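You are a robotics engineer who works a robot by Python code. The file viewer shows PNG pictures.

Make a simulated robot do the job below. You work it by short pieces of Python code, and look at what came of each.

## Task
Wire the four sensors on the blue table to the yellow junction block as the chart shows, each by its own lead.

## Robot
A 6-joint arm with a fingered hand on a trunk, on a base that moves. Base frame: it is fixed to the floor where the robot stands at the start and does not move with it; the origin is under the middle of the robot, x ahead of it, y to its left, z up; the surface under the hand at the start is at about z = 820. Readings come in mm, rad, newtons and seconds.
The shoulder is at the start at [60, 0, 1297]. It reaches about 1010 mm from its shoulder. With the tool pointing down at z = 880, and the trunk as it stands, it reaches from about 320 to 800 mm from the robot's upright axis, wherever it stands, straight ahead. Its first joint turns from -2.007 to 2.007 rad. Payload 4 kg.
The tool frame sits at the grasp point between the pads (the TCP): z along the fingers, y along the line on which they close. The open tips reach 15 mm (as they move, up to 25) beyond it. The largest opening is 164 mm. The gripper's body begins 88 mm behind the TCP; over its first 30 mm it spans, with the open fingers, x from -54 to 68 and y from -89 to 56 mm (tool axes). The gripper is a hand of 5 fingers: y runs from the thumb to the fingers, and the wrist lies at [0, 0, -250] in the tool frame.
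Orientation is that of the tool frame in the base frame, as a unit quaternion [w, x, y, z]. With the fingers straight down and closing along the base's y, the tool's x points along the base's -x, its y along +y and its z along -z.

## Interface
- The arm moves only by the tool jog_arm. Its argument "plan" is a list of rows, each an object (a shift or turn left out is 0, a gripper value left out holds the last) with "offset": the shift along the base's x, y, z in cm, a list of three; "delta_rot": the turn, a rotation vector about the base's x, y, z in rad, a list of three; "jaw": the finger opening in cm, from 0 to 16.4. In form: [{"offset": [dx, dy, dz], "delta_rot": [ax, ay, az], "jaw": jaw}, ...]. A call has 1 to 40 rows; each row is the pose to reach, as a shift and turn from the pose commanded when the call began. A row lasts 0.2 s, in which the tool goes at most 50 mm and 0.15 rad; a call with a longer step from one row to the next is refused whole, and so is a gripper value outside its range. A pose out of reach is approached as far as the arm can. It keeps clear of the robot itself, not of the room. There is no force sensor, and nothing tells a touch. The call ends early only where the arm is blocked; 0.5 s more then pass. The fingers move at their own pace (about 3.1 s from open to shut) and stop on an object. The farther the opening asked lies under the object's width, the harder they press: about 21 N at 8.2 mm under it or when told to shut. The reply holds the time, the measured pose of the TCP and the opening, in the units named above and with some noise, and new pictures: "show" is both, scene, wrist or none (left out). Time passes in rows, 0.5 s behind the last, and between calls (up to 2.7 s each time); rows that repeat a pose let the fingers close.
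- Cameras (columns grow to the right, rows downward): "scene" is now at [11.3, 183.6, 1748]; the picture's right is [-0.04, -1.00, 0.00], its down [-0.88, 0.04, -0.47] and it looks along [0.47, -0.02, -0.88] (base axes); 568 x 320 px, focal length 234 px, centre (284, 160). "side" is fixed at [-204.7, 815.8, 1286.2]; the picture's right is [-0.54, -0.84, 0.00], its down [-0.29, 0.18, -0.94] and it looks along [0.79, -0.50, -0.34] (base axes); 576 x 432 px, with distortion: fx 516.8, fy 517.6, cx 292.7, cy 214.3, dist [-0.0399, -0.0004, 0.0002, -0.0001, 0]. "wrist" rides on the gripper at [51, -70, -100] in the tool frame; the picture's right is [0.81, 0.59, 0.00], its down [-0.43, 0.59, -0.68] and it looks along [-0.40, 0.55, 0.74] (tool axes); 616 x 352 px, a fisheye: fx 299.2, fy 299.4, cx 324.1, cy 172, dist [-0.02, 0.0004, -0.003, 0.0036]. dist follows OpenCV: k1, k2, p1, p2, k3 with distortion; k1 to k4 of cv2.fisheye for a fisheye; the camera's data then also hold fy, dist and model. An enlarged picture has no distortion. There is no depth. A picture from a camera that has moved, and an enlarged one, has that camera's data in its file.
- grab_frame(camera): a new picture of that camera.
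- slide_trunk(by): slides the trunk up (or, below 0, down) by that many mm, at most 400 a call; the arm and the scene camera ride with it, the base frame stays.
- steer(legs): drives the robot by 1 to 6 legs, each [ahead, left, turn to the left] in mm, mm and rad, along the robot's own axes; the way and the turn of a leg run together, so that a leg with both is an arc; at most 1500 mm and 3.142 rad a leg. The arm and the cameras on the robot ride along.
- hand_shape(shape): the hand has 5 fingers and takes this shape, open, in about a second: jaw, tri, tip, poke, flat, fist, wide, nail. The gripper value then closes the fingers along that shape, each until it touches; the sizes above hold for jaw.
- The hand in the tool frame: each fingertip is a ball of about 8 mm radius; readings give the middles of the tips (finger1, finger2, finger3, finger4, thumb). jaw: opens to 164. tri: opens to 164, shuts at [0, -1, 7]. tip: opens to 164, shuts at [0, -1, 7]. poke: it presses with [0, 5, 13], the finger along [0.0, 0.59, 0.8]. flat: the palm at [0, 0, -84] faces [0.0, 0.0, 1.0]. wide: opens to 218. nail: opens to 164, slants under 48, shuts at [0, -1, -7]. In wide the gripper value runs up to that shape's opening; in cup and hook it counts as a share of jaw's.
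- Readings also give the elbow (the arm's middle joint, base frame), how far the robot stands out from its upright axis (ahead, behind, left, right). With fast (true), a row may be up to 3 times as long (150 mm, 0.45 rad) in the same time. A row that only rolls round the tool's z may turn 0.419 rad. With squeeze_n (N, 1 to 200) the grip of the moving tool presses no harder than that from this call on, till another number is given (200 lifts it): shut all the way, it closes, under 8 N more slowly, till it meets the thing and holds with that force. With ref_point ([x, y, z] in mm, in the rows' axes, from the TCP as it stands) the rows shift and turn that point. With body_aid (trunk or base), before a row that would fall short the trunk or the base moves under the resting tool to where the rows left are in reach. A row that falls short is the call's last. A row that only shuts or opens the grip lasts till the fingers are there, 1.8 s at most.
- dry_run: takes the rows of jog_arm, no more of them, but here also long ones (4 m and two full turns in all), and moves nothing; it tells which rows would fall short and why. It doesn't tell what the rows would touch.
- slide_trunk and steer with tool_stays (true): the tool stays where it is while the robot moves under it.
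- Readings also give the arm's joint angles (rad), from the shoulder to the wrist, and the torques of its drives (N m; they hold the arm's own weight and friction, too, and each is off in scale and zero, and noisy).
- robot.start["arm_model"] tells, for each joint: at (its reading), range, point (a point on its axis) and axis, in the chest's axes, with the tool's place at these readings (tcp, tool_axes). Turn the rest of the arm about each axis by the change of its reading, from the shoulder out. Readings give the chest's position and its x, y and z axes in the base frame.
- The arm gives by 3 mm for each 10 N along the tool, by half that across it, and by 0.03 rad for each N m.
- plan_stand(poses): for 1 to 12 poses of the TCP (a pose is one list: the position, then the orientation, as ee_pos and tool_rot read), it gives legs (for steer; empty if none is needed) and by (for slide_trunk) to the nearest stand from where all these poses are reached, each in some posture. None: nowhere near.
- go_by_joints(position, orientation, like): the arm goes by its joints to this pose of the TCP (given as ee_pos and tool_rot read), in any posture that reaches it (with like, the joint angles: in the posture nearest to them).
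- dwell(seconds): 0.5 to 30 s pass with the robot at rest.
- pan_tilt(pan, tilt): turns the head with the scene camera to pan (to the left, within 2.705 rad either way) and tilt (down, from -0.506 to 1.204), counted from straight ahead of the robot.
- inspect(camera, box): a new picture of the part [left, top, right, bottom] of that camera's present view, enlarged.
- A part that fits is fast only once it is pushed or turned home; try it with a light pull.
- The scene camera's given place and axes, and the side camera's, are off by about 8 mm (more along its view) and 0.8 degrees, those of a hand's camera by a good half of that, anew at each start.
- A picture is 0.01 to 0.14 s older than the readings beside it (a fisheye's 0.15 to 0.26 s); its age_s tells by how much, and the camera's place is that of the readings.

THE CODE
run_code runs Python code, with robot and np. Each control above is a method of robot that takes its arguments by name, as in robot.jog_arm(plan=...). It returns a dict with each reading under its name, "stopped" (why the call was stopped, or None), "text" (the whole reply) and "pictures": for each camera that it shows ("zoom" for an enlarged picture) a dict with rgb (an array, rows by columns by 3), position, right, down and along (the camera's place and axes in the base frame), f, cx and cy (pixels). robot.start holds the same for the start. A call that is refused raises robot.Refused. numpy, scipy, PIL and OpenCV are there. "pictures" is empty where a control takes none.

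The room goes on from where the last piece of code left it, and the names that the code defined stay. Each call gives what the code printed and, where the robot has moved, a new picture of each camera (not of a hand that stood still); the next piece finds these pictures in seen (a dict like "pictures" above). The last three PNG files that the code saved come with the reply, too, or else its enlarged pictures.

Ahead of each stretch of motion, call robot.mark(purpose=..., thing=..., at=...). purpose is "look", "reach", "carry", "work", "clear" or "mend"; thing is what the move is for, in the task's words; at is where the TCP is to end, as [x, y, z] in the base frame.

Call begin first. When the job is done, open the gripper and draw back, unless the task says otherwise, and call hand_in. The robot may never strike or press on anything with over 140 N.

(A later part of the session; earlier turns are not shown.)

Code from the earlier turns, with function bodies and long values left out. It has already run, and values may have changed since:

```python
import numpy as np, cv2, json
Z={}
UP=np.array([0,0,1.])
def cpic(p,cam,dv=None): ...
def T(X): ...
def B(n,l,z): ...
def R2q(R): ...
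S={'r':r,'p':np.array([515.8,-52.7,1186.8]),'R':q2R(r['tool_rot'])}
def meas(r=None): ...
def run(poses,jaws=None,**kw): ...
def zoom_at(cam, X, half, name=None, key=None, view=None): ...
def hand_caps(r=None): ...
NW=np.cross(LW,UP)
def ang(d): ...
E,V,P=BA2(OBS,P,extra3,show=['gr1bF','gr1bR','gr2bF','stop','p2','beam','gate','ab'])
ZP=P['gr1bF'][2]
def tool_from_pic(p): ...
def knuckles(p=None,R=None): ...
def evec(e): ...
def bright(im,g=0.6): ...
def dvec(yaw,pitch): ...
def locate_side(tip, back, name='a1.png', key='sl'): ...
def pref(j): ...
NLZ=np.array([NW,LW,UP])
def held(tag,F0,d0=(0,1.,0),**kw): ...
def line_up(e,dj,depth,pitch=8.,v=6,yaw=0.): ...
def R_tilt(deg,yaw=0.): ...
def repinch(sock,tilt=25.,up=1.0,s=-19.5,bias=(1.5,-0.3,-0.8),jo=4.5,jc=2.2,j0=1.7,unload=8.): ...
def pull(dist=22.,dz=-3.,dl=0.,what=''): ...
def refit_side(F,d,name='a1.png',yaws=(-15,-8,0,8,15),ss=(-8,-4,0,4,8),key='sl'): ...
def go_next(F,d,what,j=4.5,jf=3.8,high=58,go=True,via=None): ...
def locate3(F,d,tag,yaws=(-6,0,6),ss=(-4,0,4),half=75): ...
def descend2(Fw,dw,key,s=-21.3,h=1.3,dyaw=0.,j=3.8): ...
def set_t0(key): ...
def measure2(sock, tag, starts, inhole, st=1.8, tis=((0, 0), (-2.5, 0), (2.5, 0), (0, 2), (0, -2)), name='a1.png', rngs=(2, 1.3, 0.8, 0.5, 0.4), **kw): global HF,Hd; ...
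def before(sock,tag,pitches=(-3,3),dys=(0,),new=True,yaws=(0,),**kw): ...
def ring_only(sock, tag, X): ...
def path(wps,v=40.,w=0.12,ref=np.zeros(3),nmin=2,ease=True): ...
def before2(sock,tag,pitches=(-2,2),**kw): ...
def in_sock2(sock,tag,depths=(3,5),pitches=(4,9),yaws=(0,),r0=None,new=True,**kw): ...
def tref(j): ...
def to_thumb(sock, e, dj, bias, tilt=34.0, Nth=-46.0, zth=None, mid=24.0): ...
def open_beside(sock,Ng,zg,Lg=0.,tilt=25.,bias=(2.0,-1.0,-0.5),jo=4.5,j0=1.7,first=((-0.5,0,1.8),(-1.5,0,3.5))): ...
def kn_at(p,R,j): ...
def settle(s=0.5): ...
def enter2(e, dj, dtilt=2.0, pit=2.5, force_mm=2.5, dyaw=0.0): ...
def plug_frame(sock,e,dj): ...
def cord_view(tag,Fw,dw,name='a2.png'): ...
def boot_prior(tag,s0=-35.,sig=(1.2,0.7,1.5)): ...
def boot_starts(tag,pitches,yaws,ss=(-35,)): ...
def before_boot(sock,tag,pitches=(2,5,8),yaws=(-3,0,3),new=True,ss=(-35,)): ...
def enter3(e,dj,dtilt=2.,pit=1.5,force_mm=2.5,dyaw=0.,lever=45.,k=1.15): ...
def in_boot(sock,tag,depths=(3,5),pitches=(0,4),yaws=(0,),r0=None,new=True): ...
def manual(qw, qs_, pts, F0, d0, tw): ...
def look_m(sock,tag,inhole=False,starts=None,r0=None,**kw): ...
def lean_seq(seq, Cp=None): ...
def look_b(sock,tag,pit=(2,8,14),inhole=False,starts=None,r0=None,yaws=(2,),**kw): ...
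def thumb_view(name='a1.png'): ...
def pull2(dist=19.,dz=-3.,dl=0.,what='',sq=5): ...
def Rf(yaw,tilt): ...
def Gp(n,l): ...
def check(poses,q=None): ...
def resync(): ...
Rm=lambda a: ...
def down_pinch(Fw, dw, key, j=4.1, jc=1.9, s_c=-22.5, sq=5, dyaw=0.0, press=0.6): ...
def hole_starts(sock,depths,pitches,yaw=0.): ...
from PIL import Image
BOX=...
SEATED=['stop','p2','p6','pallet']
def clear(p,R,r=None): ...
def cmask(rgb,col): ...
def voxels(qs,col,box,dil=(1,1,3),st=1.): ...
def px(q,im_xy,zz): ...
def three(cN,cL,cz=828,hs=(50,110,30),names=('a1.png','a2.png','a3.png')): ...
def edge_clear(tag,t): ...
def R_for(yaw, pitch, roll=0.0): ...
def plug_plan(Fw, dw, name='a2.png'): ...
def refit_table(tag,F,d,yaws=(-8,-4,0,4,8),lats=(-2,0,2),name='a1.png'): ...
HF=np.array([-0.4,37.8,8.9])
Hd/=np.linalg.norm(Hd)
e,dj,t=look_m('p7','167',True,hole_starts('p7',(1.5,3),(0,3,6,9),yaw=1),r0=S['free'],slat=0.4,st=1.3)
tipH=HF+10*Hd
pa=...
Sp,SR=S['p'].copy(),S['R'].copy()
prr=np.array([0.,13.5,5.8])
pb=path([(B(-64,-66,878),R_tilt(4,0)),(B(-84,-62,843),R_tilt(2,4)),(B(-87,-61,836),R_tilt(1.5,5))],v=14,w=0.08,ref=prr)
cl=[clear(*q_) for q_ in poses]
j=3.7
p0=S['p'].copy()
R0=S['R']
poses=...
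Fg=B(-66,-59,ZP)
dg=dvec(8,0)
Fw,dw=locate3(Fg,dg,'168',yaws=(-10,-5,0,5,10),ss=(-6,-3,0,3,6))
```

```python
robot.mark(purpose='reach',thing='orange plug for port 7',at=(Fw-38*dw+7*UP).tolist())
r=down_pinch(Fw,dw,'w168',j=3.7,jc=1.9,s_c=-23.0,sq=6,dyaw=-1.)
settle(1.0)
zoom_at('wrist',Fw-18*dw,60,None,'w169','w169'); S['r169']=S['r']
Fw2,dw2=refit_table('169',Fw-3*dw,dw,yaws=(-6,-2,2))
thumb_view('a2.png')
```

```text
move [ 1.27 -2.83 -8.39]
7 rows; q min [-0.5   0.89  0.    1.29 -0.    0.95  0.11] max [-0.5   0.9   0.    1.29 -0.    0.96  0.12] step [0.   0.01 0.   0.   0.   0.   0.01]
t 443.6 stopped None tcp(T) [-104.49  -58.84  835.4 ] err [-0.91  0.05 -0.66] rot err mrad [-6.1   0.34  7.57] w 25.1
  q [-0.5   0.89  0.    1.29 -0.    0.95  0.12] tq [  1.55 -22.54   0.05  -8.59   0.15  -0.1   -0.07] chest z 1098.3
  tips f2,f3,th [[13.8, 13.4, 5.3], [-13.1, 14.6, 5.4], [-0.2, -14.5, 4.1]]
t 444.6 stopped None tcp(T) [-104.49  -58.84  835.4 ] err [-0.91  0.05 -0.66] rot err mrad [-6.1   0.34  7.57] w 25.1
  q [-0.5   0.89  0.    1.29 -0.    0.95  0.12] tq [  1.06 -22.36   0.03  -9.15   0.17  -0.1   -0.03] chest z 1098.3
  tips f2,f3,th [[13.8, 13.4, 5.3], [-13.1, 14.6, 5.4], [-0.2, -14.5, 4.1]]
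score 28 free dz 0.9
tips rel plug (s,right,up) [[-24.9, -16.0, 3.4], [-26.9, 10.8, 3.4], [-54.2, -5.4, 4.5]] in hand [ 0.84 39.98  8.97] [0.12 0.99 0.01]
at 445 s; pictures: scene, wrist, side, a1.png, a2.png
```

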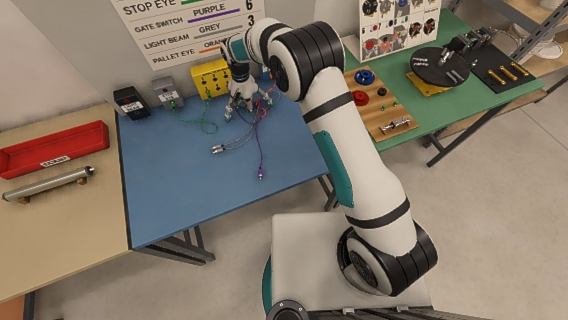

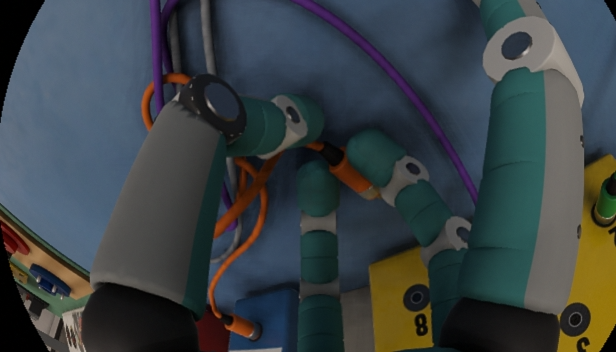

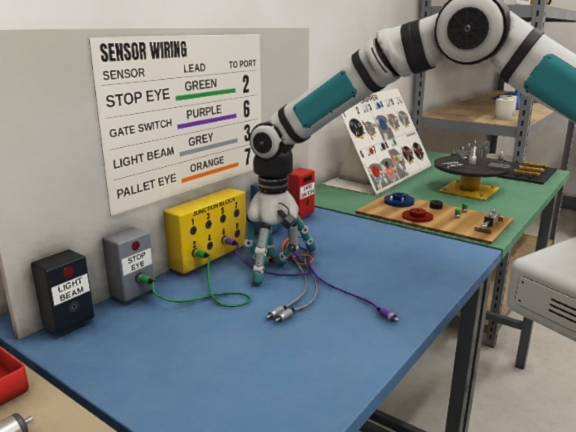

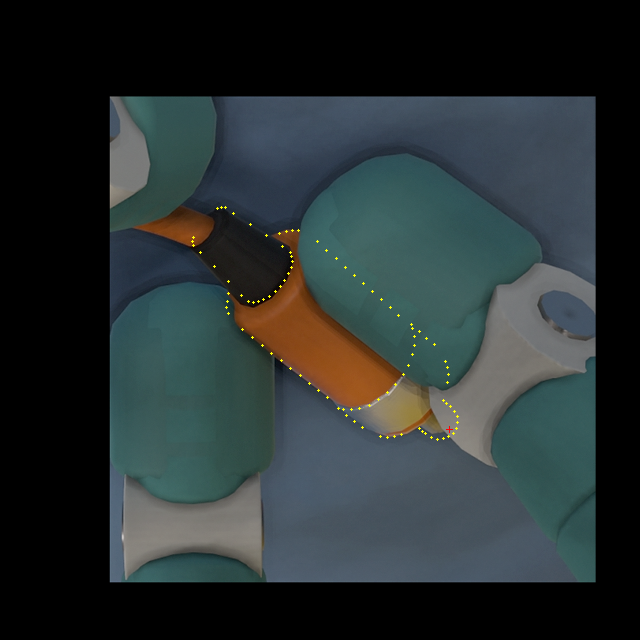

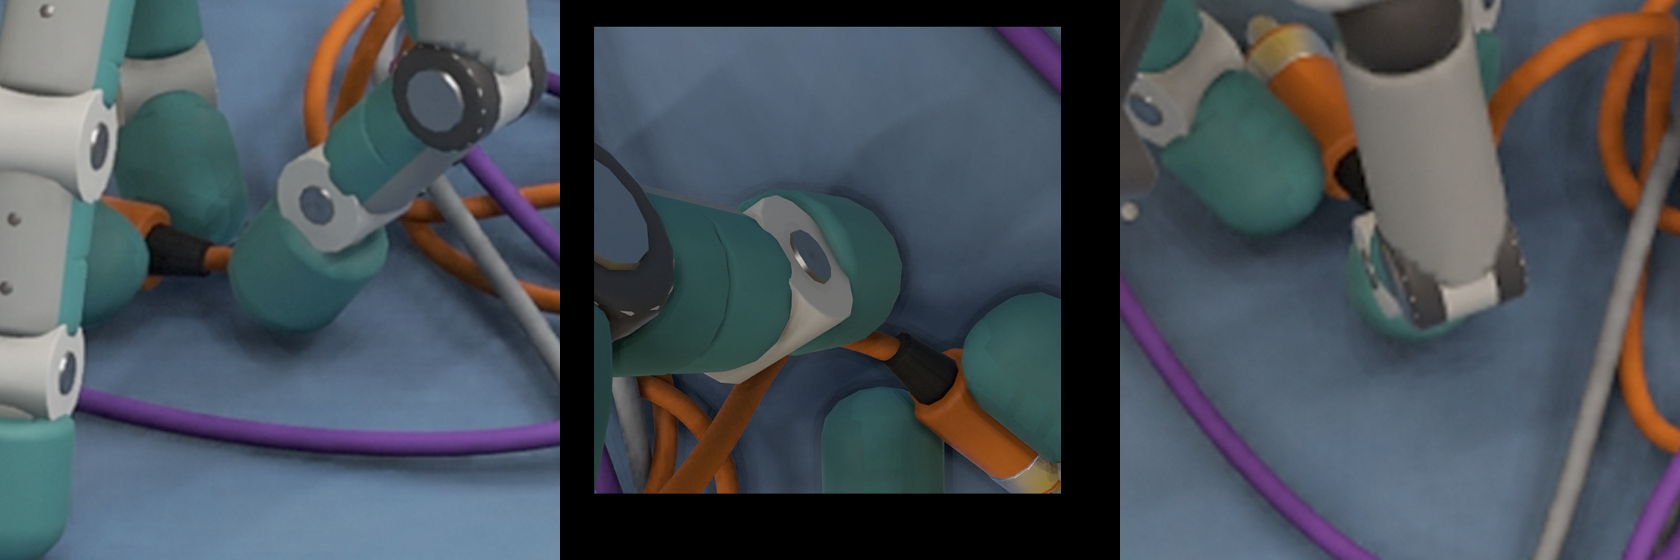

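```python
HF=np.array([0.84,39.6,8.0]); Hd=np.array([0.12,0.993,0.]); Hd/=np.linalg.norm(Hd)
for yaw_ in (0,2):
    for pit in (0,2,4):
        R=R_for(yaw_,pit); p=P['p7']+2.5*NW-R@(HF+10*Hd); print(yaw_,pit,clear(p,R),knuckles(p,R).round(1))
p0=S['p'].copy(); R0=S['R']
pa=[(p0+evec(v),R0) for v in ((0,0,0.8),(0,0,1.8),(0,-0.3,3.5),(0,-0.8,7))]
S['p']=pa[-1][0]; ref=HF+10*Hd
pb=path([(B(-44,-61,858),R_for(4,1))],v=7,w=0.05,ref=ref); S['p']=p0
poses=pa+pb; check(poses); cl=[clear(*q_) for q_ in poses]; print(min(c[1] for c in cl)); assert min(c[1] for c in cl)>2
robot.mark(purpose='carry',thing='orange plug to port 7',at=(P['p7']-48*NW+4*UP).tolist())
r=run(poses,squeeze_n=5); settle()
held('170',HF,Hd)
```

```text
0 0 ('block', np.float64(-3.2)) [  6.3  -7.9 -22.6]
0 2 ('block', np.float64(-1.8)) [  4.6  -8.5 -22.6]
0 4 ('block', np.float64(-0.5)) [  3.   -9.1 -22.7]
2 0 ('block', np.float64(-2.2)) [  5.2  -8.7 -23.1]
2 2 ('block', np.float64(-0.8)) [  3.6  -9.3 -23.2]
2 4 ('block', np.float64(0.5)) [  1.9  -9.9 -23.2]
10 rows; q min [-0.5   0.88  0.    1.25 -0.    0.95  0.12] max [-0.5   0.9   0.    1.29 -0.    1.    0.19] step [0.   0.01 0.   0.01 0.   0.01 0.02]
6.0
t 446.8 stopped None tcp(T) [-93.71 -59.74 863.9 ] err [-0.01  0.81 -1.24] rot err mrad [-4.39  6.28  0.59] w 24.7
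  q [-0.5   0.87  0.    1.25  0.    1.01  0.18] tq [  0.8  -23.15   0.06  -9.14  -0.06  -0.14   0.06] chest z 1098.3
  tips f2,f3,th [[11.8, 13.1, 4.6], [-13.1, 14.6, 5.4], [-0.2, -14.5, 4.1]]
t 447.3 stopped None tcp(T) [-93.63 -59.55 863.9 ] err [ 0.06  1.   -1.24] rot err mrad [-4.39  6.28  0.59] w 24.7
  q [-0.5   0.87  0.    1.25  0.    1.01  0.18] tq [  2.1  -22.84   0.29  -9.84  -0.04  -0.14  -0.11] chest z 1098.3
  tips f2,f3,th [[11.8, 13.1, 4.6], [-13.1, 14.6, 5.4], [-0.2, -14.5, 4.1]]
score 69.7 in hand [ 1.01 39.13  9.37] [0.11 0.99 0.06] shift [-0.35 -1.36  0.31]
score 69.5 in hand [ 1.02 39.03  9.32] [0.11 0.99 0.06] shift [-0.31 -1.33  0.2 ]
score 69.5 in hand [ 0.68 39.55  9.97] [0.11 0.99 0.06] shift [-0.28 -1.62  0.65]
tips rel plug [[-24.9, -13.6, 3.4], [-26.1, 11.3, 2.5], [-53.6, -4.7, 2.3]] plug [-53.18 -59.8  855.85] [ 3.53 -2.63]
at 447 s; pictures: scene, wrist, side, a1.png
```

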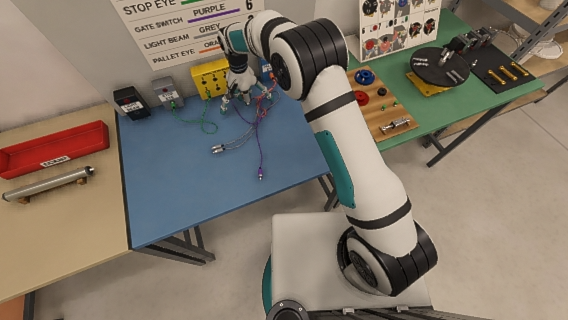

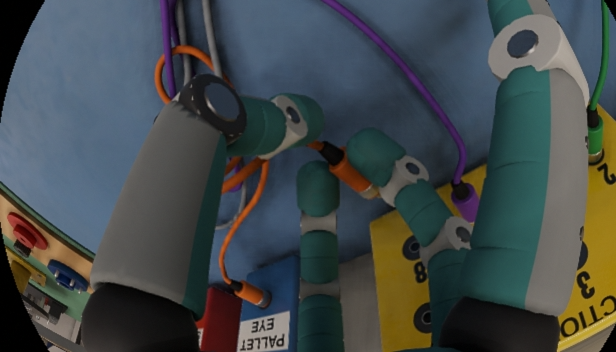

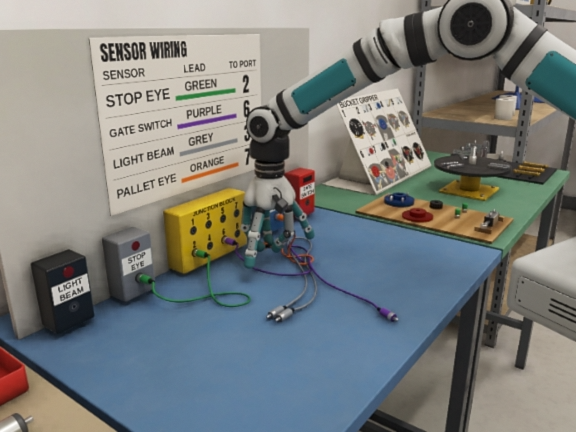

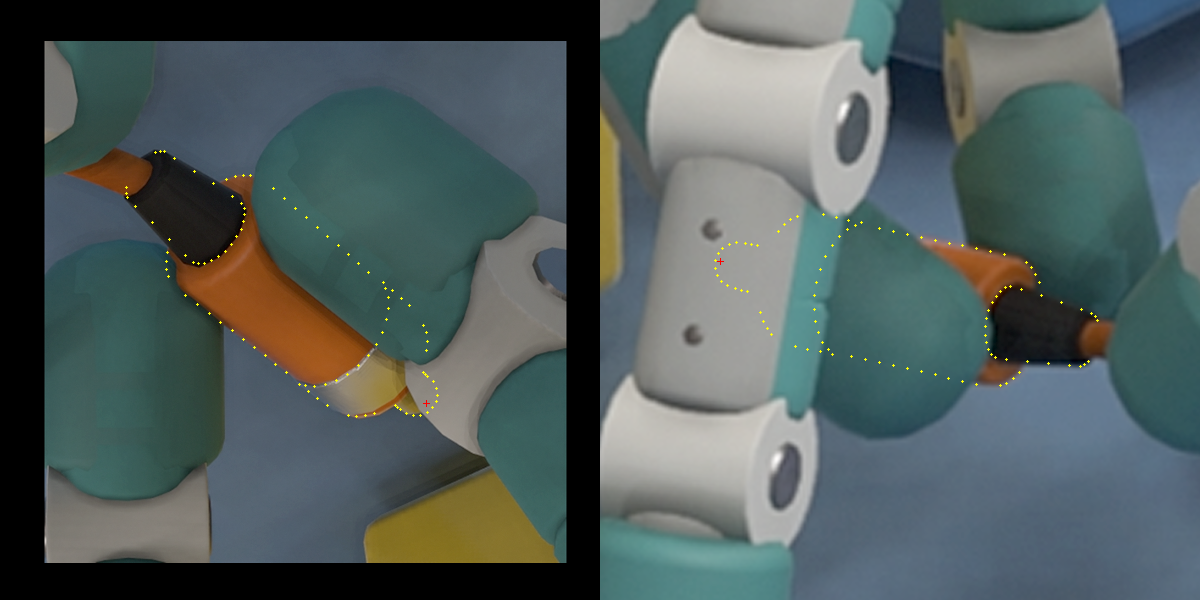

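```python
ref=HF+10*Hd; Rp=R_for(2,2.5)
poses=path([(B(-27,-62,893),R_for(3,1)),(P['p7']+evec((-14,0,-1.5)),Rp),(P['p7']+evec((-7,0,0.6)),Rp)],v=9,w=0.05,ref=ref)
check(poses); cl=[clear(*q_) for q_ in poses]; print(min(c[1] for c in cl)); assert min(c[1] for c in cl)>2
r=run(poses); settle(); S['free']=S['r']
e,dj,t=look_m('p7','171',st=1.3); print(edge_clear('171',t))
thumb_view('a2.png')
```

```text
11 rows; q min [-0.5   0.83  0.    1.14 -0.01  1.    0.19] max [-0.49  0.87  0.    1.25 -0.    1.04  0.21] step [0.   0.01 0.   0.03 0.   0.01 0.01]
11.0
t 449.9 stopped None tcp(T) [-57.71 -61.88 917.9 ] err [-0.7   0.3  -0.51] rot err mrad [-1.11  0.56  3.83] w 24.5
  q [-0.49  0.85  0.    1.15 -0.01  1.04  0.2 ] tq [  1.35 -23.55  -0.39 -10.26   0.01  -0.22  -0.12] chest z 1098.3
  tips f2,f3,th [[11.8, 13.1, 4.6], [-13.1, 14.6, 5.4], [-0.2, -14.5, 4.1]]
t 450.4 stopped None tcp(T) [-57.81 -61.85 918.1 ] err [-0.79  0.34 -0.31] rot err mrad [0.09 2.16 3.91] w 24.5
  q [-0.49  0.85  0.    1.15 -0.01  1.04  0.2 ] tq [  1.63 -23.67   0.69 -10.39   0.03  -0.24  -0.03] chest z 1098.3
  tips f2,f3,th [[11.8, 13.1, 4.6], [-13.1, 14.6, 5.4], [-0.2, -14.5, 4.1]]
ring [790.31  -0.55   0.65]
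score 90.1 tip-socket [-7.28 -0.05  2.73] yaw,pitch [1.26 6.84] shift [ 0.53 -0.8  -0.22]
in hand [ 0.78 38.42  6.98] [ 0.09  1.   -0.02] tips rel plug [[-24.1, -13.3, 2.9], [-25.0, 11.6, 2.1], [-52.7, -4.0, 4.0]]
knuckles [ -8.24 -19.39 -32.4 ] tilt 5.7 true-cmd [ 0.73  0.08 -0.88]
('block', np.float64(10.0))
at 453 s; pictures: scene, wrist, side, a1.png, a2.png
```

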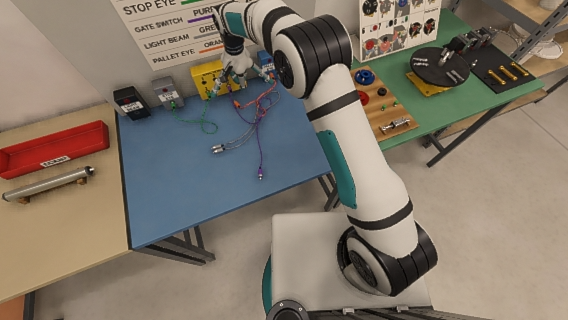

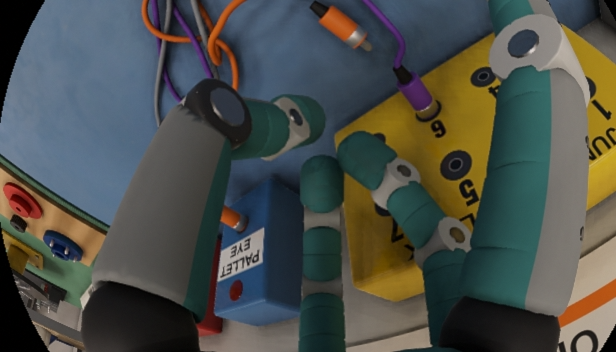

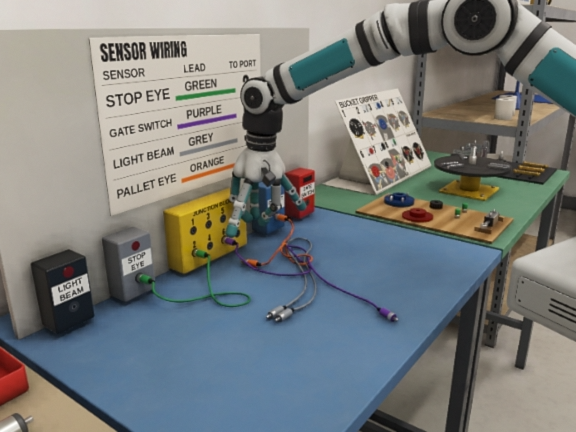

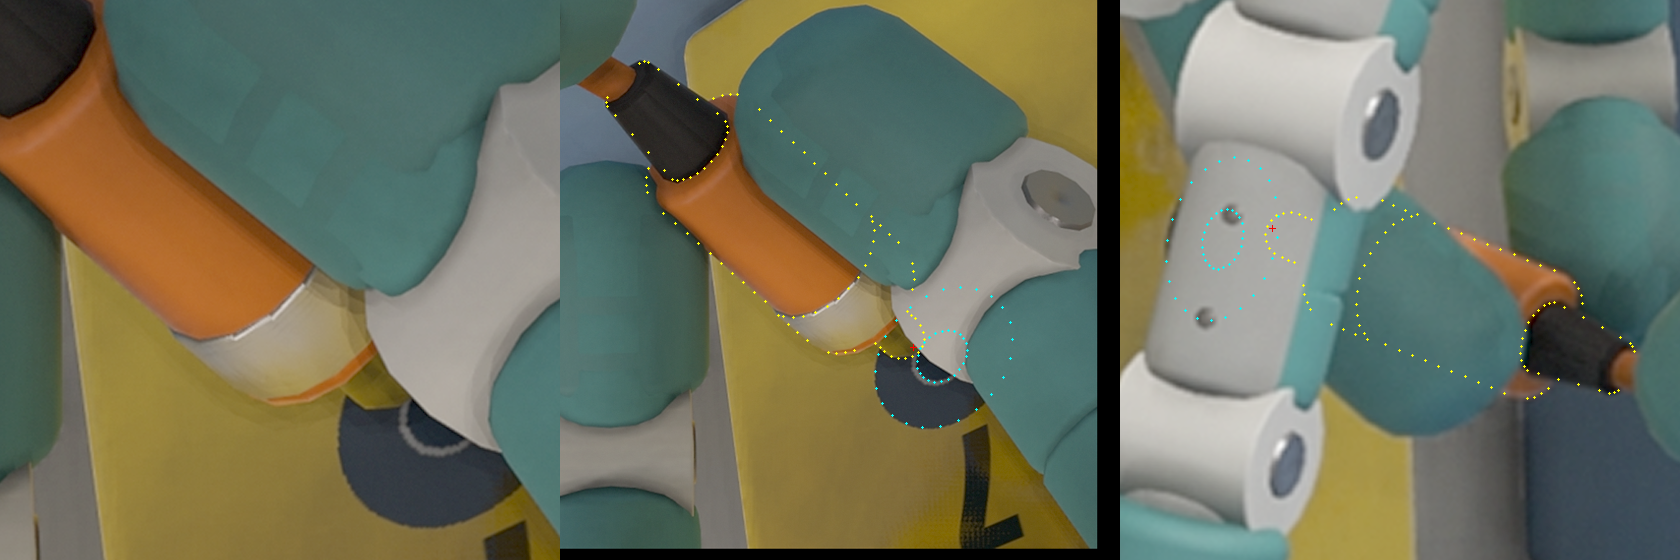

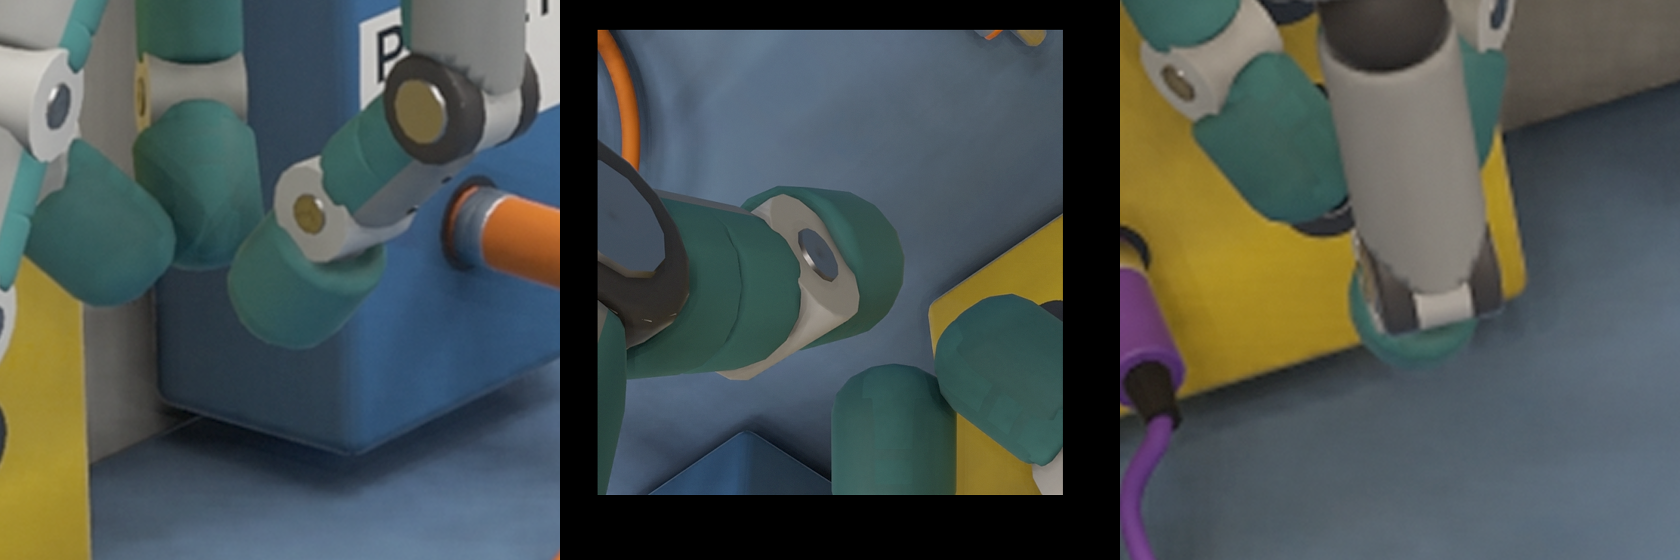

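```python
settle()
F,d=locate_side((243,261),(263,264),name='a1.png')
qs3=three(*T(F-30*d)[:2],828,hs=(48,90,30),names=('a2.png',None,'a3.png'))
```

```text
t 453.9 stopped None tcp(T) [-57.81 -61.85 918.2 ] err [-0.79  0.34 -0.21] rot err mrad [-1.11  0.56  3.83] w 18.6
  q [-0.49  0.85  0.    1.15 -0.01  1.04  0.2 ] tq [  1.44 -23.08   0.21 -10.77  -0.04  -0.16  -0.07] chest z 1098.3
  tips f2,f3,th [[10.2, 13.8, 7.7], [-10.1, 14.4, 6.6], [0.4, -17.5, 5.7]]
score 74 [-55.73 -23.71 827.46] [13.96  0.  ]
at 454 s; pictures: scene, wrist, side, a1.png, a2.png, a3.png
```

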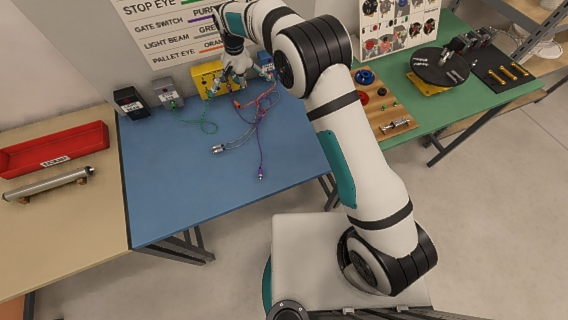

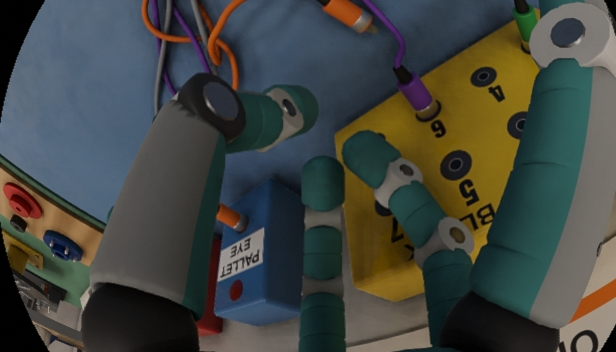

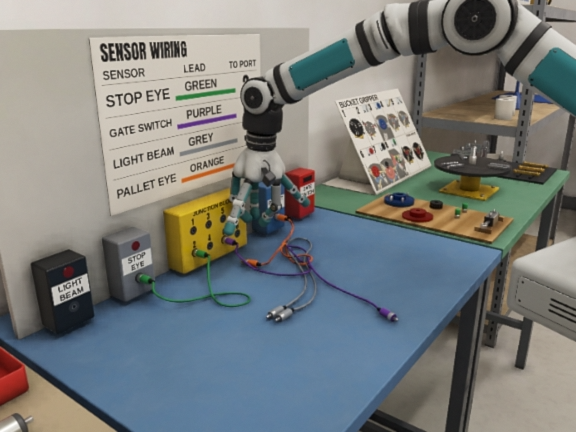

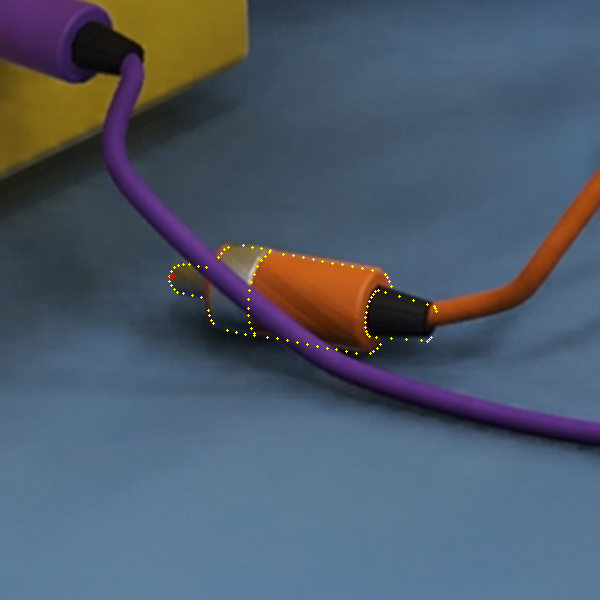

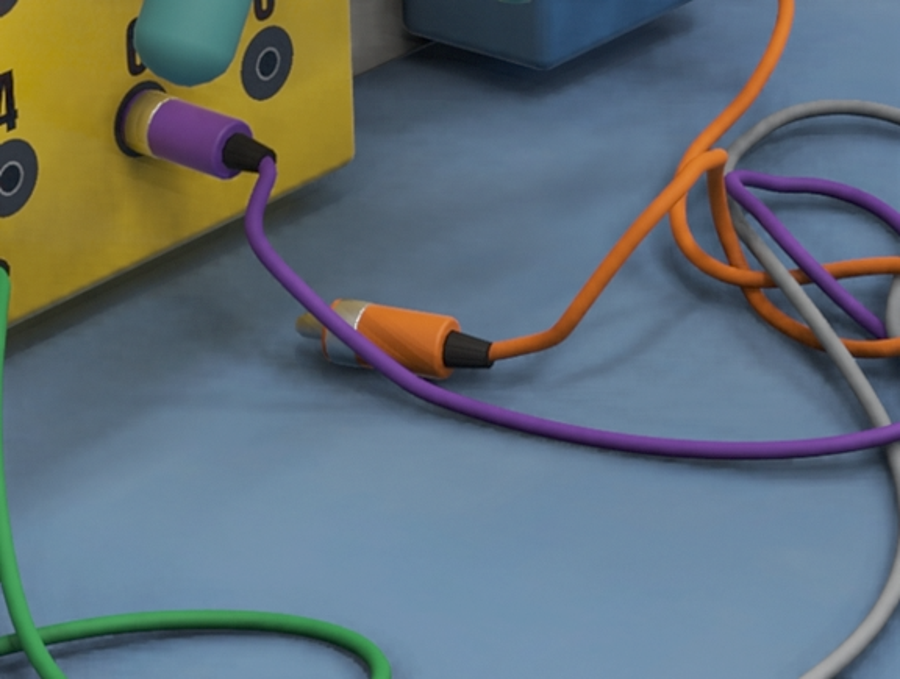

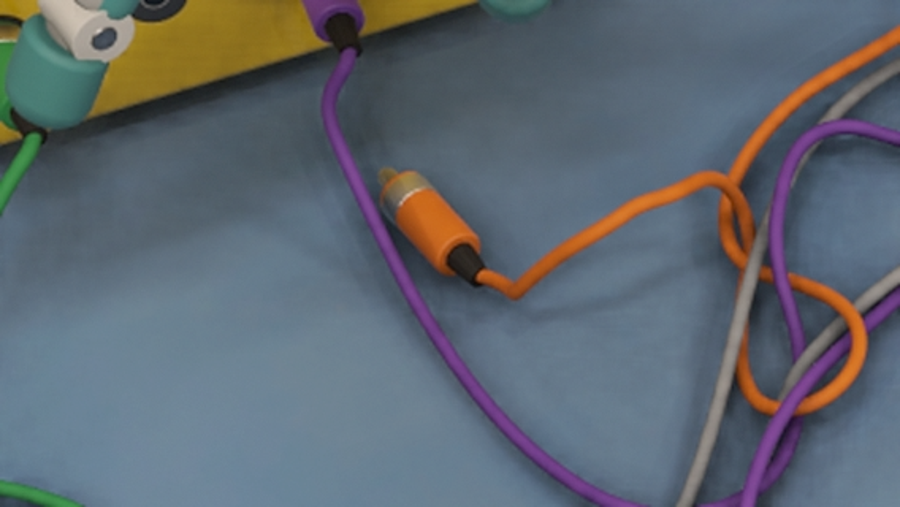

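```python
g,h=voxels([qs3[0],qs3[2]],'orange',((-130,-60),(-120,-25),(820,865)),dil=(1,2))
G=g[h[0]&h[1]]; print([(int(l),np.round(np.median(G[np.abs(G[:,1]-l)<2][:,[0,2]],0)).tolist()) for l in range(-105,-25,6) if (np.abs(G[:,1]-l)<2).any()])
q=cpic(zoom_at('wrist',B(-95,-65,840),80,None),'wrist')
g,h=voxels([qs3[0],q],'orange',((-130,-60),(-120,-25),(820,865)),dil=(1,1))
G=g[h[0]&h[1]]; print([(int(l),np.round(np.median(G[np.abs(G[:,1]-l)<2][:,[0,2]],0)).tolist()) for l in range(-105,-25,6) if (np.abs(G[:,1]-l)<2).any()])
Image.fromarray(bright(q['rgb'],0.8)).save('a1.png')
```

```text
[(-105, [-101.0, 831.0]), (-99, [-105.0, 833.0]), (-93, [-96.0, 842.0]), (-87, [-97.0, 844.0]), (-81, [-98.0, 845.0]), (-75, [-100.0, 844.0]), (-69, [-103.0, 845.0]), (-63, [-105.0, 846.0]), (-57, [-107.0, 845.0]), (-51, [-108.0, 843.0]), (-45, [-111.0, 844.0]), (-39, [-111.0, 840.0]), (-33, [-72.0, 829.0]), (-27, [-75.0, 830.0])]
[(-105, [-103.0, 830.0]), (-99, [-107.0, 833.0]), (-93, [-112.0, 840.0]), (-87, [-116.0, 850.0]), (-81, [-119.0, 856.0]), (-75, [-123.0, 846.0]), (-69, [-122.0, 848.0]), (-63, [-123.0, 856.0]), (-57, [-123.0, 862.0]), (-51, [-121.0, 860.0]), (-45, [-116.0, 852.0]), (-39, [-103.0, 832.0]), (-33, [-77.0, 827.0]), (-27, [-75.0, 830.0])]
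at 454 s; pictures: a1.png
```

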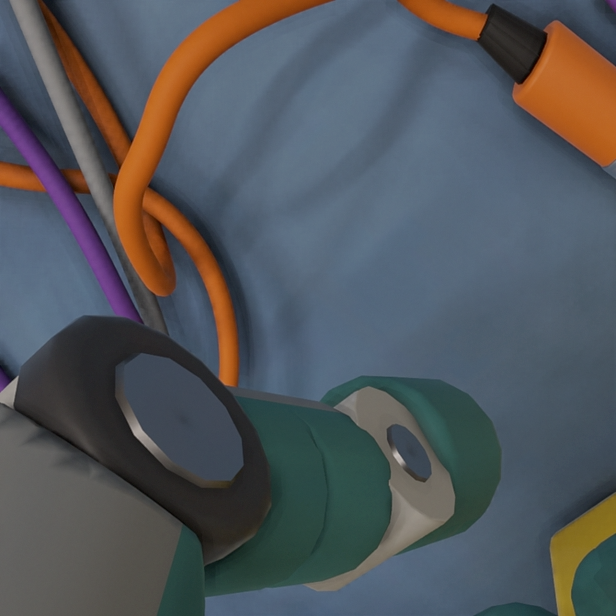

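```python
ims=[]
for i in range(3):
    z_=zoom_at('side',B(-100,-70,835),48,None); ims.append(bright(z_['rgb'],0.8))
print([np.abs(ims[0].astype(int)-im.astype(int)).mean().round(2) for im in ims[1:]])
Image.fromarray(np.hstack(ims)).save('a1.png')
qs3=three(-100,-70,835,hs=(48,100,30),names=(None,'a2.png','a3.png'))
```

```text
[np.float64(0.83), np.float64(0.84)]
at 454 s; pictures: a1.png, a2.png, a3.png
```

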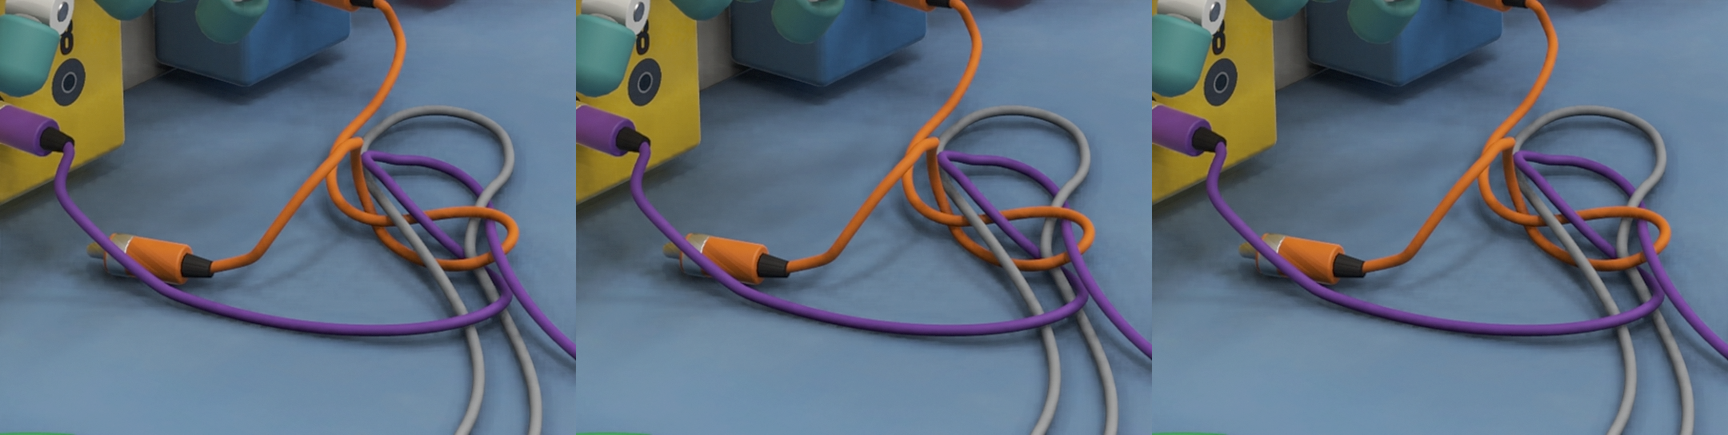

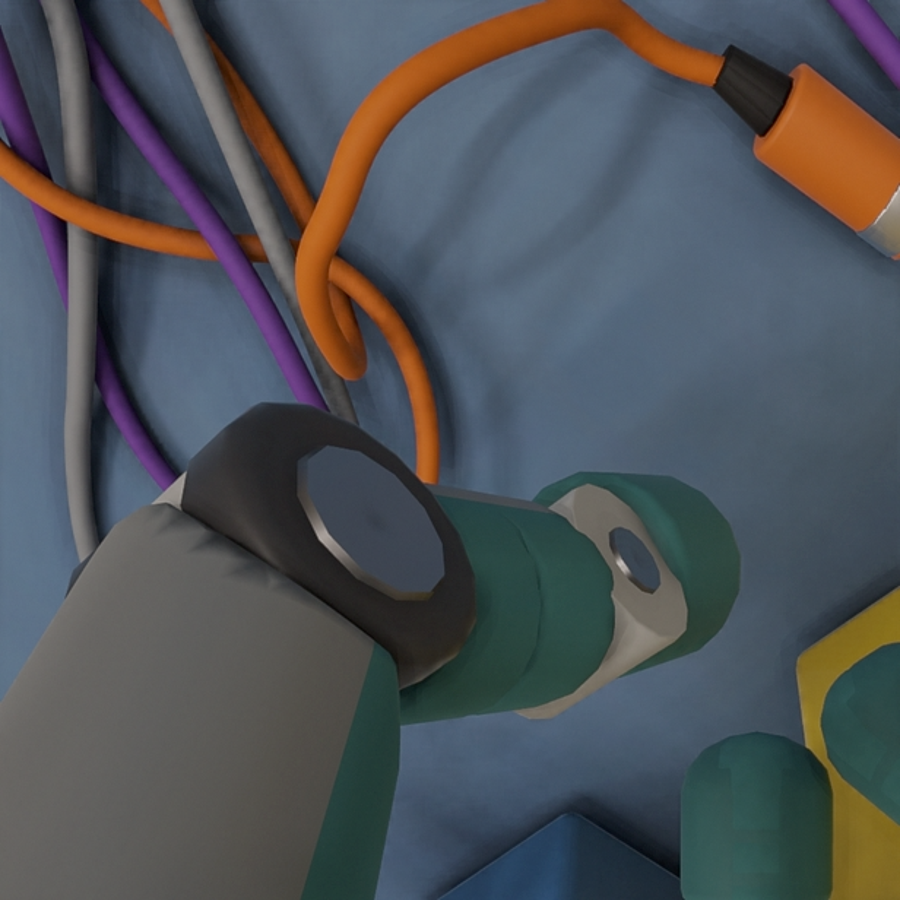

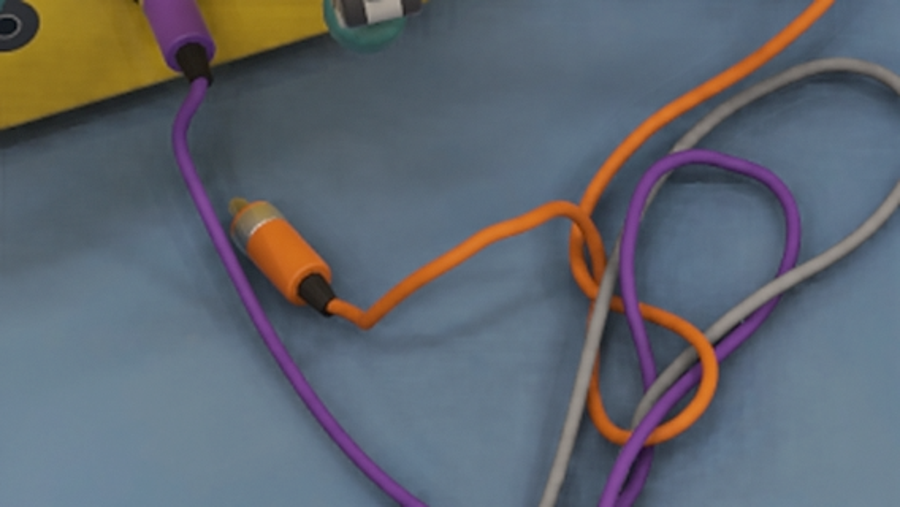

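```python
def ray(q,u,v):
    d=q['along']+(u-q['cx'])/q['f']*q['right']+(v-q['cy'])/q['f']*q['down']; return q['position'],d/np.linalg.norm(d)
def tri(obs):
    A=np.zeros((3,3)); b=np.zeros(3)
    for o,d in obs: M=np.eye(3)-np.outer(d,d); A+=M; b+=M@o
    X=np.linalg.solve(A,b); return np.round(T(X),1),[round(float(np.linalg.norm(np.cross(X-o,d))),1) for o,d in obs]
kk=[max(q['rgb'].shape[:2])/s_ for q,s_ in zip(qs3,(576,900,900))]
for nm,pts in (('boot end',((212,269),(720,68),(332,307))),('kink',((257,259),(598,10),(368,324))),('apex',((358,143),(352,372),(570,209)))):
    obs=[ray(q,u*k,v*k) for q,(u,v),k in zip(qs3,pts,kk)]; print(nm,tri(obs),tri(obs[:2]),tri(obs[::2]))
```

```text
boot end (array([-93.3, -32.8, 829.2]), [0.5, 1.1, 1.4]) (array([-93.9, -31.8, 829.3]), [0.2, 0.2]) (array([-91.4, -34.2, 827.8]), [0.2, 0.2])
kink (array([-109.2,  -39.1,  835.7]), [1.5, 1.7, 1.8]) (array([-109.9,  -38.5,  835.1]), [1.3, 1.3]) (array([-106. ,  -40.6,  833.5]), [0.5, 0.5])
apex (array([-106.9,  -97.2,  855.4]), [1.6, 2.2, 1.6]) (array([-107.5,  -94.8,  857.7]), [1.4, 1.4]) (array([-107.7,  -98. ,  856.4]), [1.1, 1.1])
at 454 s; pictures: none, as the robot has not moved
```

```python
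j=3.7; yw=ang(d)[0]; rt=np.cross(d,UP); Xh=F-19*d+10*rt; Xh[2]=849
poses=path([(B(-66,-48,890),Rf(-5,3)),(Xh+evec((0,0,12)),Rf(yw-19,0.5)),(Xh,Rf(yw-19,0))],v=20,w=0.1,ref=pref(j))
check(poses); cl=[clear(*q_,r=S['r148']) for q_ in poses]; print(cl); assert min(c[1] for c in cl[1:])>2
robot.mark(purpose='reach',thing='orange plug for port 7',at=poses[-1][0].tolist())
r=run(poses,[None,j]+[None]*(len(poses)-2),squeeze_n=8); settle()
Fw,dw=locate3(F,d,'172',yaws=(-6,0,6),ss=(-4,0,4))
plug_plan(Fw,dw)
z_=zoom_at('side',Fw-35*dw+8*UP,40,None); Image.fromarray(bright(z_['rgb'],0.8)).save('a3.png')
```

```text
7 rows; q min [-0.54  0.83  0.    1.18 -0.02  1.02  0.22] max [-0.5   0.92  0.    1.24 -0.    1.03  0.26] step [0.01 0.03 0.   0.04 0.01 0.01 0.02]
[('block', np.float64(13.8)), ('block', np.float64(24.3)), ('plug_p6', np.float64(16.3)), ('plug_p6', np.float64(7.4)), ('plug_p6', np.float64(0.3)), ('plug_p6', np.float64(-2.5)), ('plug_p6', np.float64(-2.5))]
Traceback (most recent call last):
  File "code376", line 3, in <module>
    check(poses); cl=[clear(*q_,r=S['r148']) for q_ in poses]; print(cl); assert min(c[1] for c in cl[1:])>2
                                                                                 ^^^^^^^^^^^^^^^^^^^^^^^^^^^
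AssertionError
at 454 s; pictures: none, as the robot has not moved
```

```python
def clear(p,R,r=None):
    r=dict(r or S['r']); r['ee_pos']=p; r['tool_rot']=R2q(R); out={}
    pts=np.array([T(a+(b-a)*u) for c in hand_caps(r) for a,b in zip(c[:-1],c[1:]) for u in np.linspace(0,1,12)])
    for k,bx in BOX.items():
        bx=np.array(bx,float); out[k]=(np.linalg.norm(np.maximum(0,np.maximum(bx[:,0]-pts,pts-bx[:,1])),axis=1).min()-9.5)
    for k in SEATED:
        v=[]
        for ln,ra in ((24,7.5),(39,4)):
            q=pts-T(P[k]); q[:,0]-=np.clip(q[:,0],-ln,0); v.append(np.linalg.norm(q,axis=1).min()-9.5-ra)
        out['plug_'+k]=min(v)
    k=min(out,key=out.get); return k,round(float(out[k]),1)
cl=[clear(*q_,r=S['r148']) for q_ in poses]; print(cl); assert min(c[1] for c in cl[1:])>2
robot.mark(purpose='reach',thing='orange plug for port 7',at=poses[-1][0].tolist())
r=run(poses,[None,j]+[None]*(len(poses)-2),squeeze_n=8); settle()
Fw,dw=locate3(F,d,'172',yaws=(-6,0,6),ss=(-4,0,4))
plug_plan(Fw,dw)
z_=zoom_at('side',Fw-35*dw+8*UP,40,None); Image.fromarray(bright(z_['rgb'],0.8)).save('a3.png')
```

```text
[('block', 13.8), ('block', 24.3), ('plug_p6', 23.1), ('plug_p6', 15.1), ('plug_p6', 7.9), ('plug_p6', 5.3), ('plug_p6', 5.0)]
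t 455.6 stopped None tcp(T) [-91.89 -36.14 855.3 ] err [ 1.15 -0.02 -0.5 ] rot err mrad [-2.8  -0.39  2.53] w 37.1
  q [-0.53  0.91  0.    1.2   0.    1.03  0.26] tq [  1.64 -22.35  -0.01  -9.2   -0.05  -0.14  -0.07] chest z 1098.4
  tips f2,f3,th [[16.0, 20.7, 6.4], [-15.3, 21.0, 7.1], [-0.3, -26.9, 6.1]]
t 456.1 stopped None tcp(T) [-91.93 -36.23 854.9 ] err [ 1.12 -0.12 -0.9 ] rot err mrad [-2.8  -0.39  2.53] w 37.1
  q [-0.53  0.91  0.    1.2   0.    1.03  0.26] tq [  1.45 -23.79   0.06  -9.79  -0.02  -0.09  -0.07] chest z 1098.3
  tips f2,f3,th [[16.0, 20.7, 6.4], [-15.3, 21.0, 7.1], [-0.3, -26.9, 6.1]]
score 52 free dz -1.4
wrist [-57.05 -23.29 827.47] [15.96  0.  ] rel guess [-1.18 -0.72  0.  ] picture-command [ 1.04 -0.69 -2.3 ] picture-reading [-0.08 -0.57 -1.4 ]
at 456 s; pictures: scene, wrist, side, a1.png, a2.png, a3.png
```

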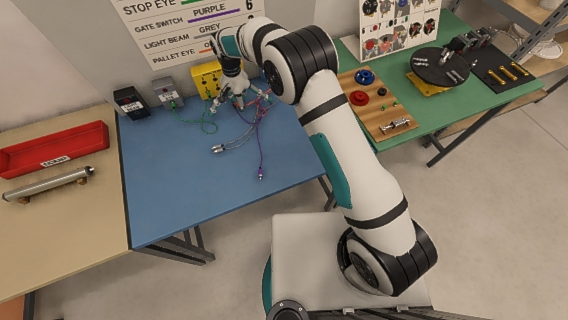

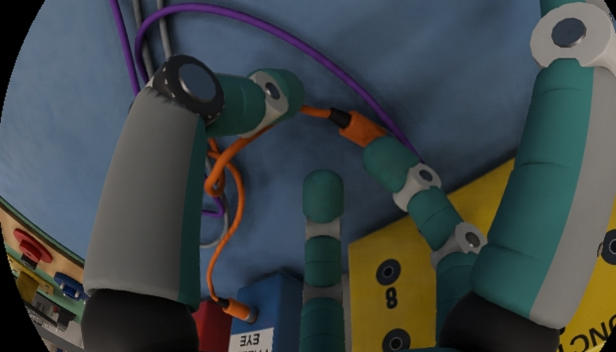

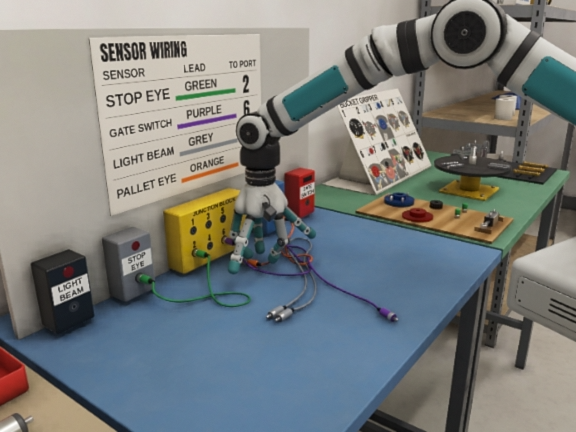

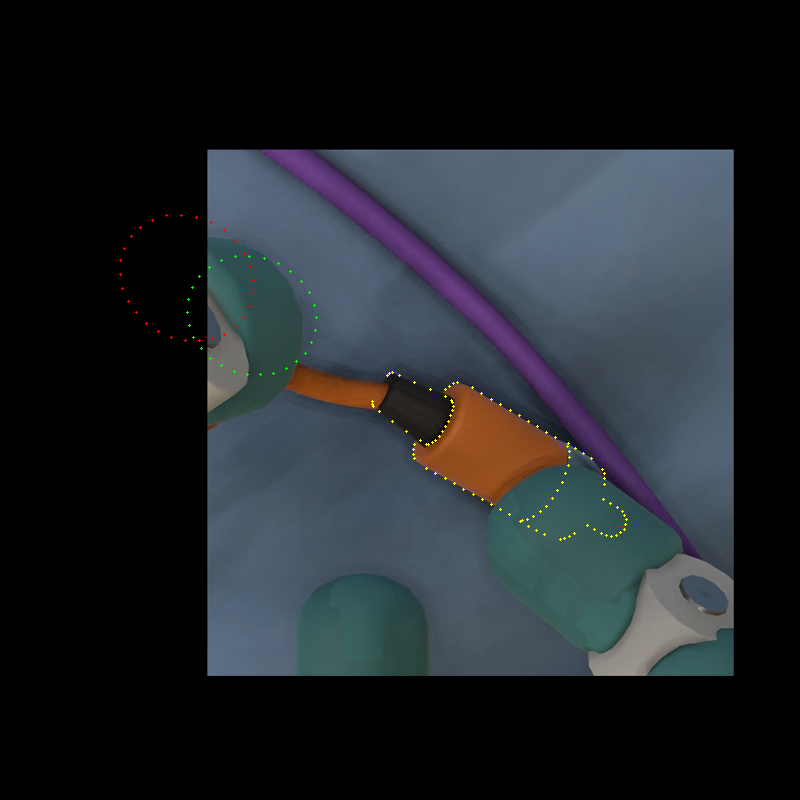

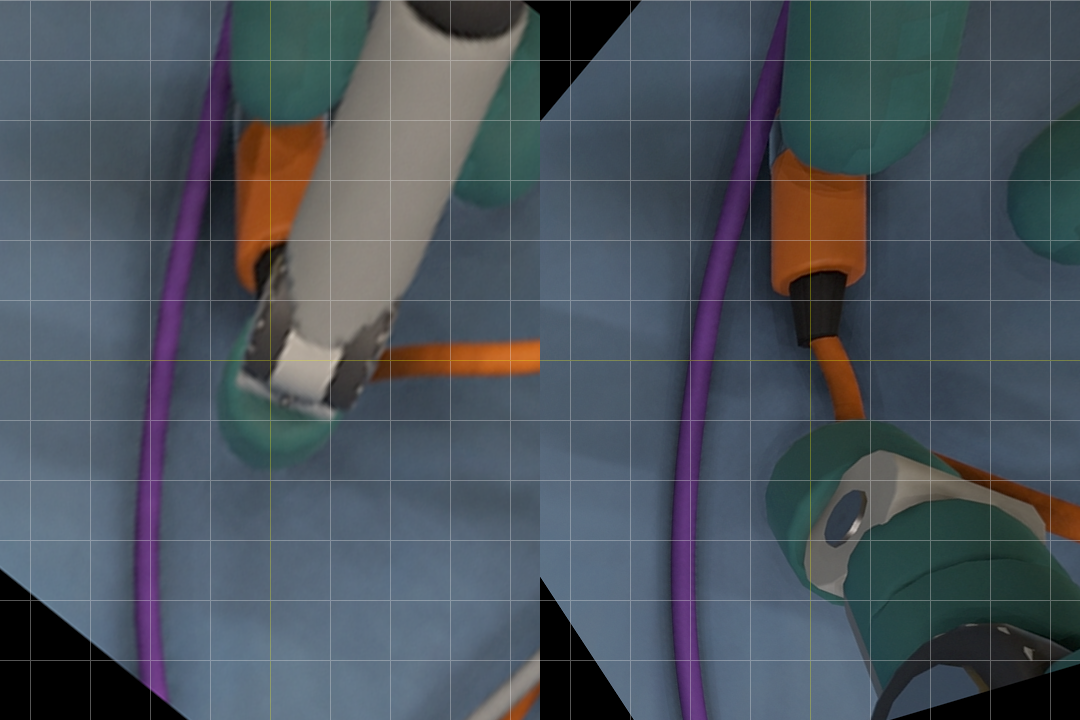

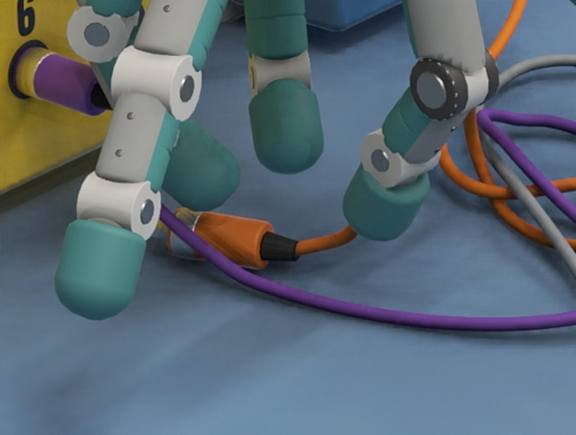

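```python
pt,Rt=tool_from_pic(Z['w172']); prr=np.array([0.,21.0,6.7]); pm,Rm=meas()
off=(pt+Rt@prr)-(S['p']+S['R']@prr); off[2]=0.5*(off[2]+((pm+Rm@prr)-(S['p']+S['R']@prr))[2])*0.5; print(NLZ@off)
rt=np.cross(dw,UP); yw=ang(dw)[0]; poses=[]
for la,zz,dy,s_ in ((-5,843,-19,-17),(-7.8,838.8,-15.5,-17),(-11,835.8,-11.5,-17.5),(-14,832.5,-8,-18.5),(-16.2,830,-6,-19.5),(-16,828.6,-6,-20),(-15.6,828.3,-6,-20)):
    X=Fw+s_*dw+(la+15.6)*rt; X[2]=zz; R=Rf(yw+dy,0); poses.append((X-off-R@prr,R))
check(poses); print([clear(*q_) for q_ in poses])
r=run(poses); settle()
zoom_at('wrist',Fw-18*dw,60,None,'w173','w173'); S['r173']=S['r']
Fw2,dw2=refit_table('173',Fw,dw,yaws=(-4,0,4))
z_=zoom_at('side',Fw-35*dw+8*UP,40,None); Image.fromarray(bright(z_['rgb'],0.8)).save('a3.png')
thumb_view('a2.png')
```

```text
[ 1.03 -0.64 -0.81]
7 rows; q min [-0.54  0.93  0.    1.2  -0.    0.98  0.  ] max [-0.53  0.93  0.    1.22 -0.    1.02  0.22] step [0.   0.   0.   0.01 0.   0.01 0.07]
[('plug_p6', 5.3), ('plug_p6', 9.0), ('plug_p6', 14.0), ('plug_p6', 19.1), ('plug_p6', 20.7), ('plug_p6', 21.2), ('plug_p6', 21.5)]
t 457.7 stopped None tcp(T) [-96.89 -30.71 837.7 ] err [1.11 1.08 1.89] rot err mrad [0.   0.   2.19] w 37.3
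  q [-0.54  0.93  0.    1.23  0.    0.98  0.  ] tq [  1.8  -20.49   0.16  -6.95  -0.06   0.39  -0.15] chest z 1098.4
  tips f2,f3,th [[14.3, 22.2, 7.3], [-15.3, 21.0, 7.1], [0.1, -27.2, 6.9]]
t 458.2 stopped None tcp(T) [-96.62 -31.13 837.5 ] err [1.38 0.66 1.69] rot err mrad [ 0.75 -2.73  2.19] w 37.3
  q [-0.54  0.93  0.    1.23  0.    0.98  0.  ] tq [  1.84 -20.58   0.34  -7.28  -0.02   0.5   -0.14] chest z 1098.4
  tips f2,f3,th [[16.2, 22.0, 7.2], [-15.3, 21.0, 7.1], [0.1, -27.2, 6.9]]
score 62 free dz 0.6
tips rel plug (s,right,up) [[-19.5, -18.1, 3.6], [-23.1, 13.2, 3.7], [-69.8, -6.2, 3.8]] in hand [-0.15 42.89 10.9 ] [0.08 1.   0.  ]
at 458 s; pictures: scene, wrist, side, a1.png, a3.png, a2.png
```

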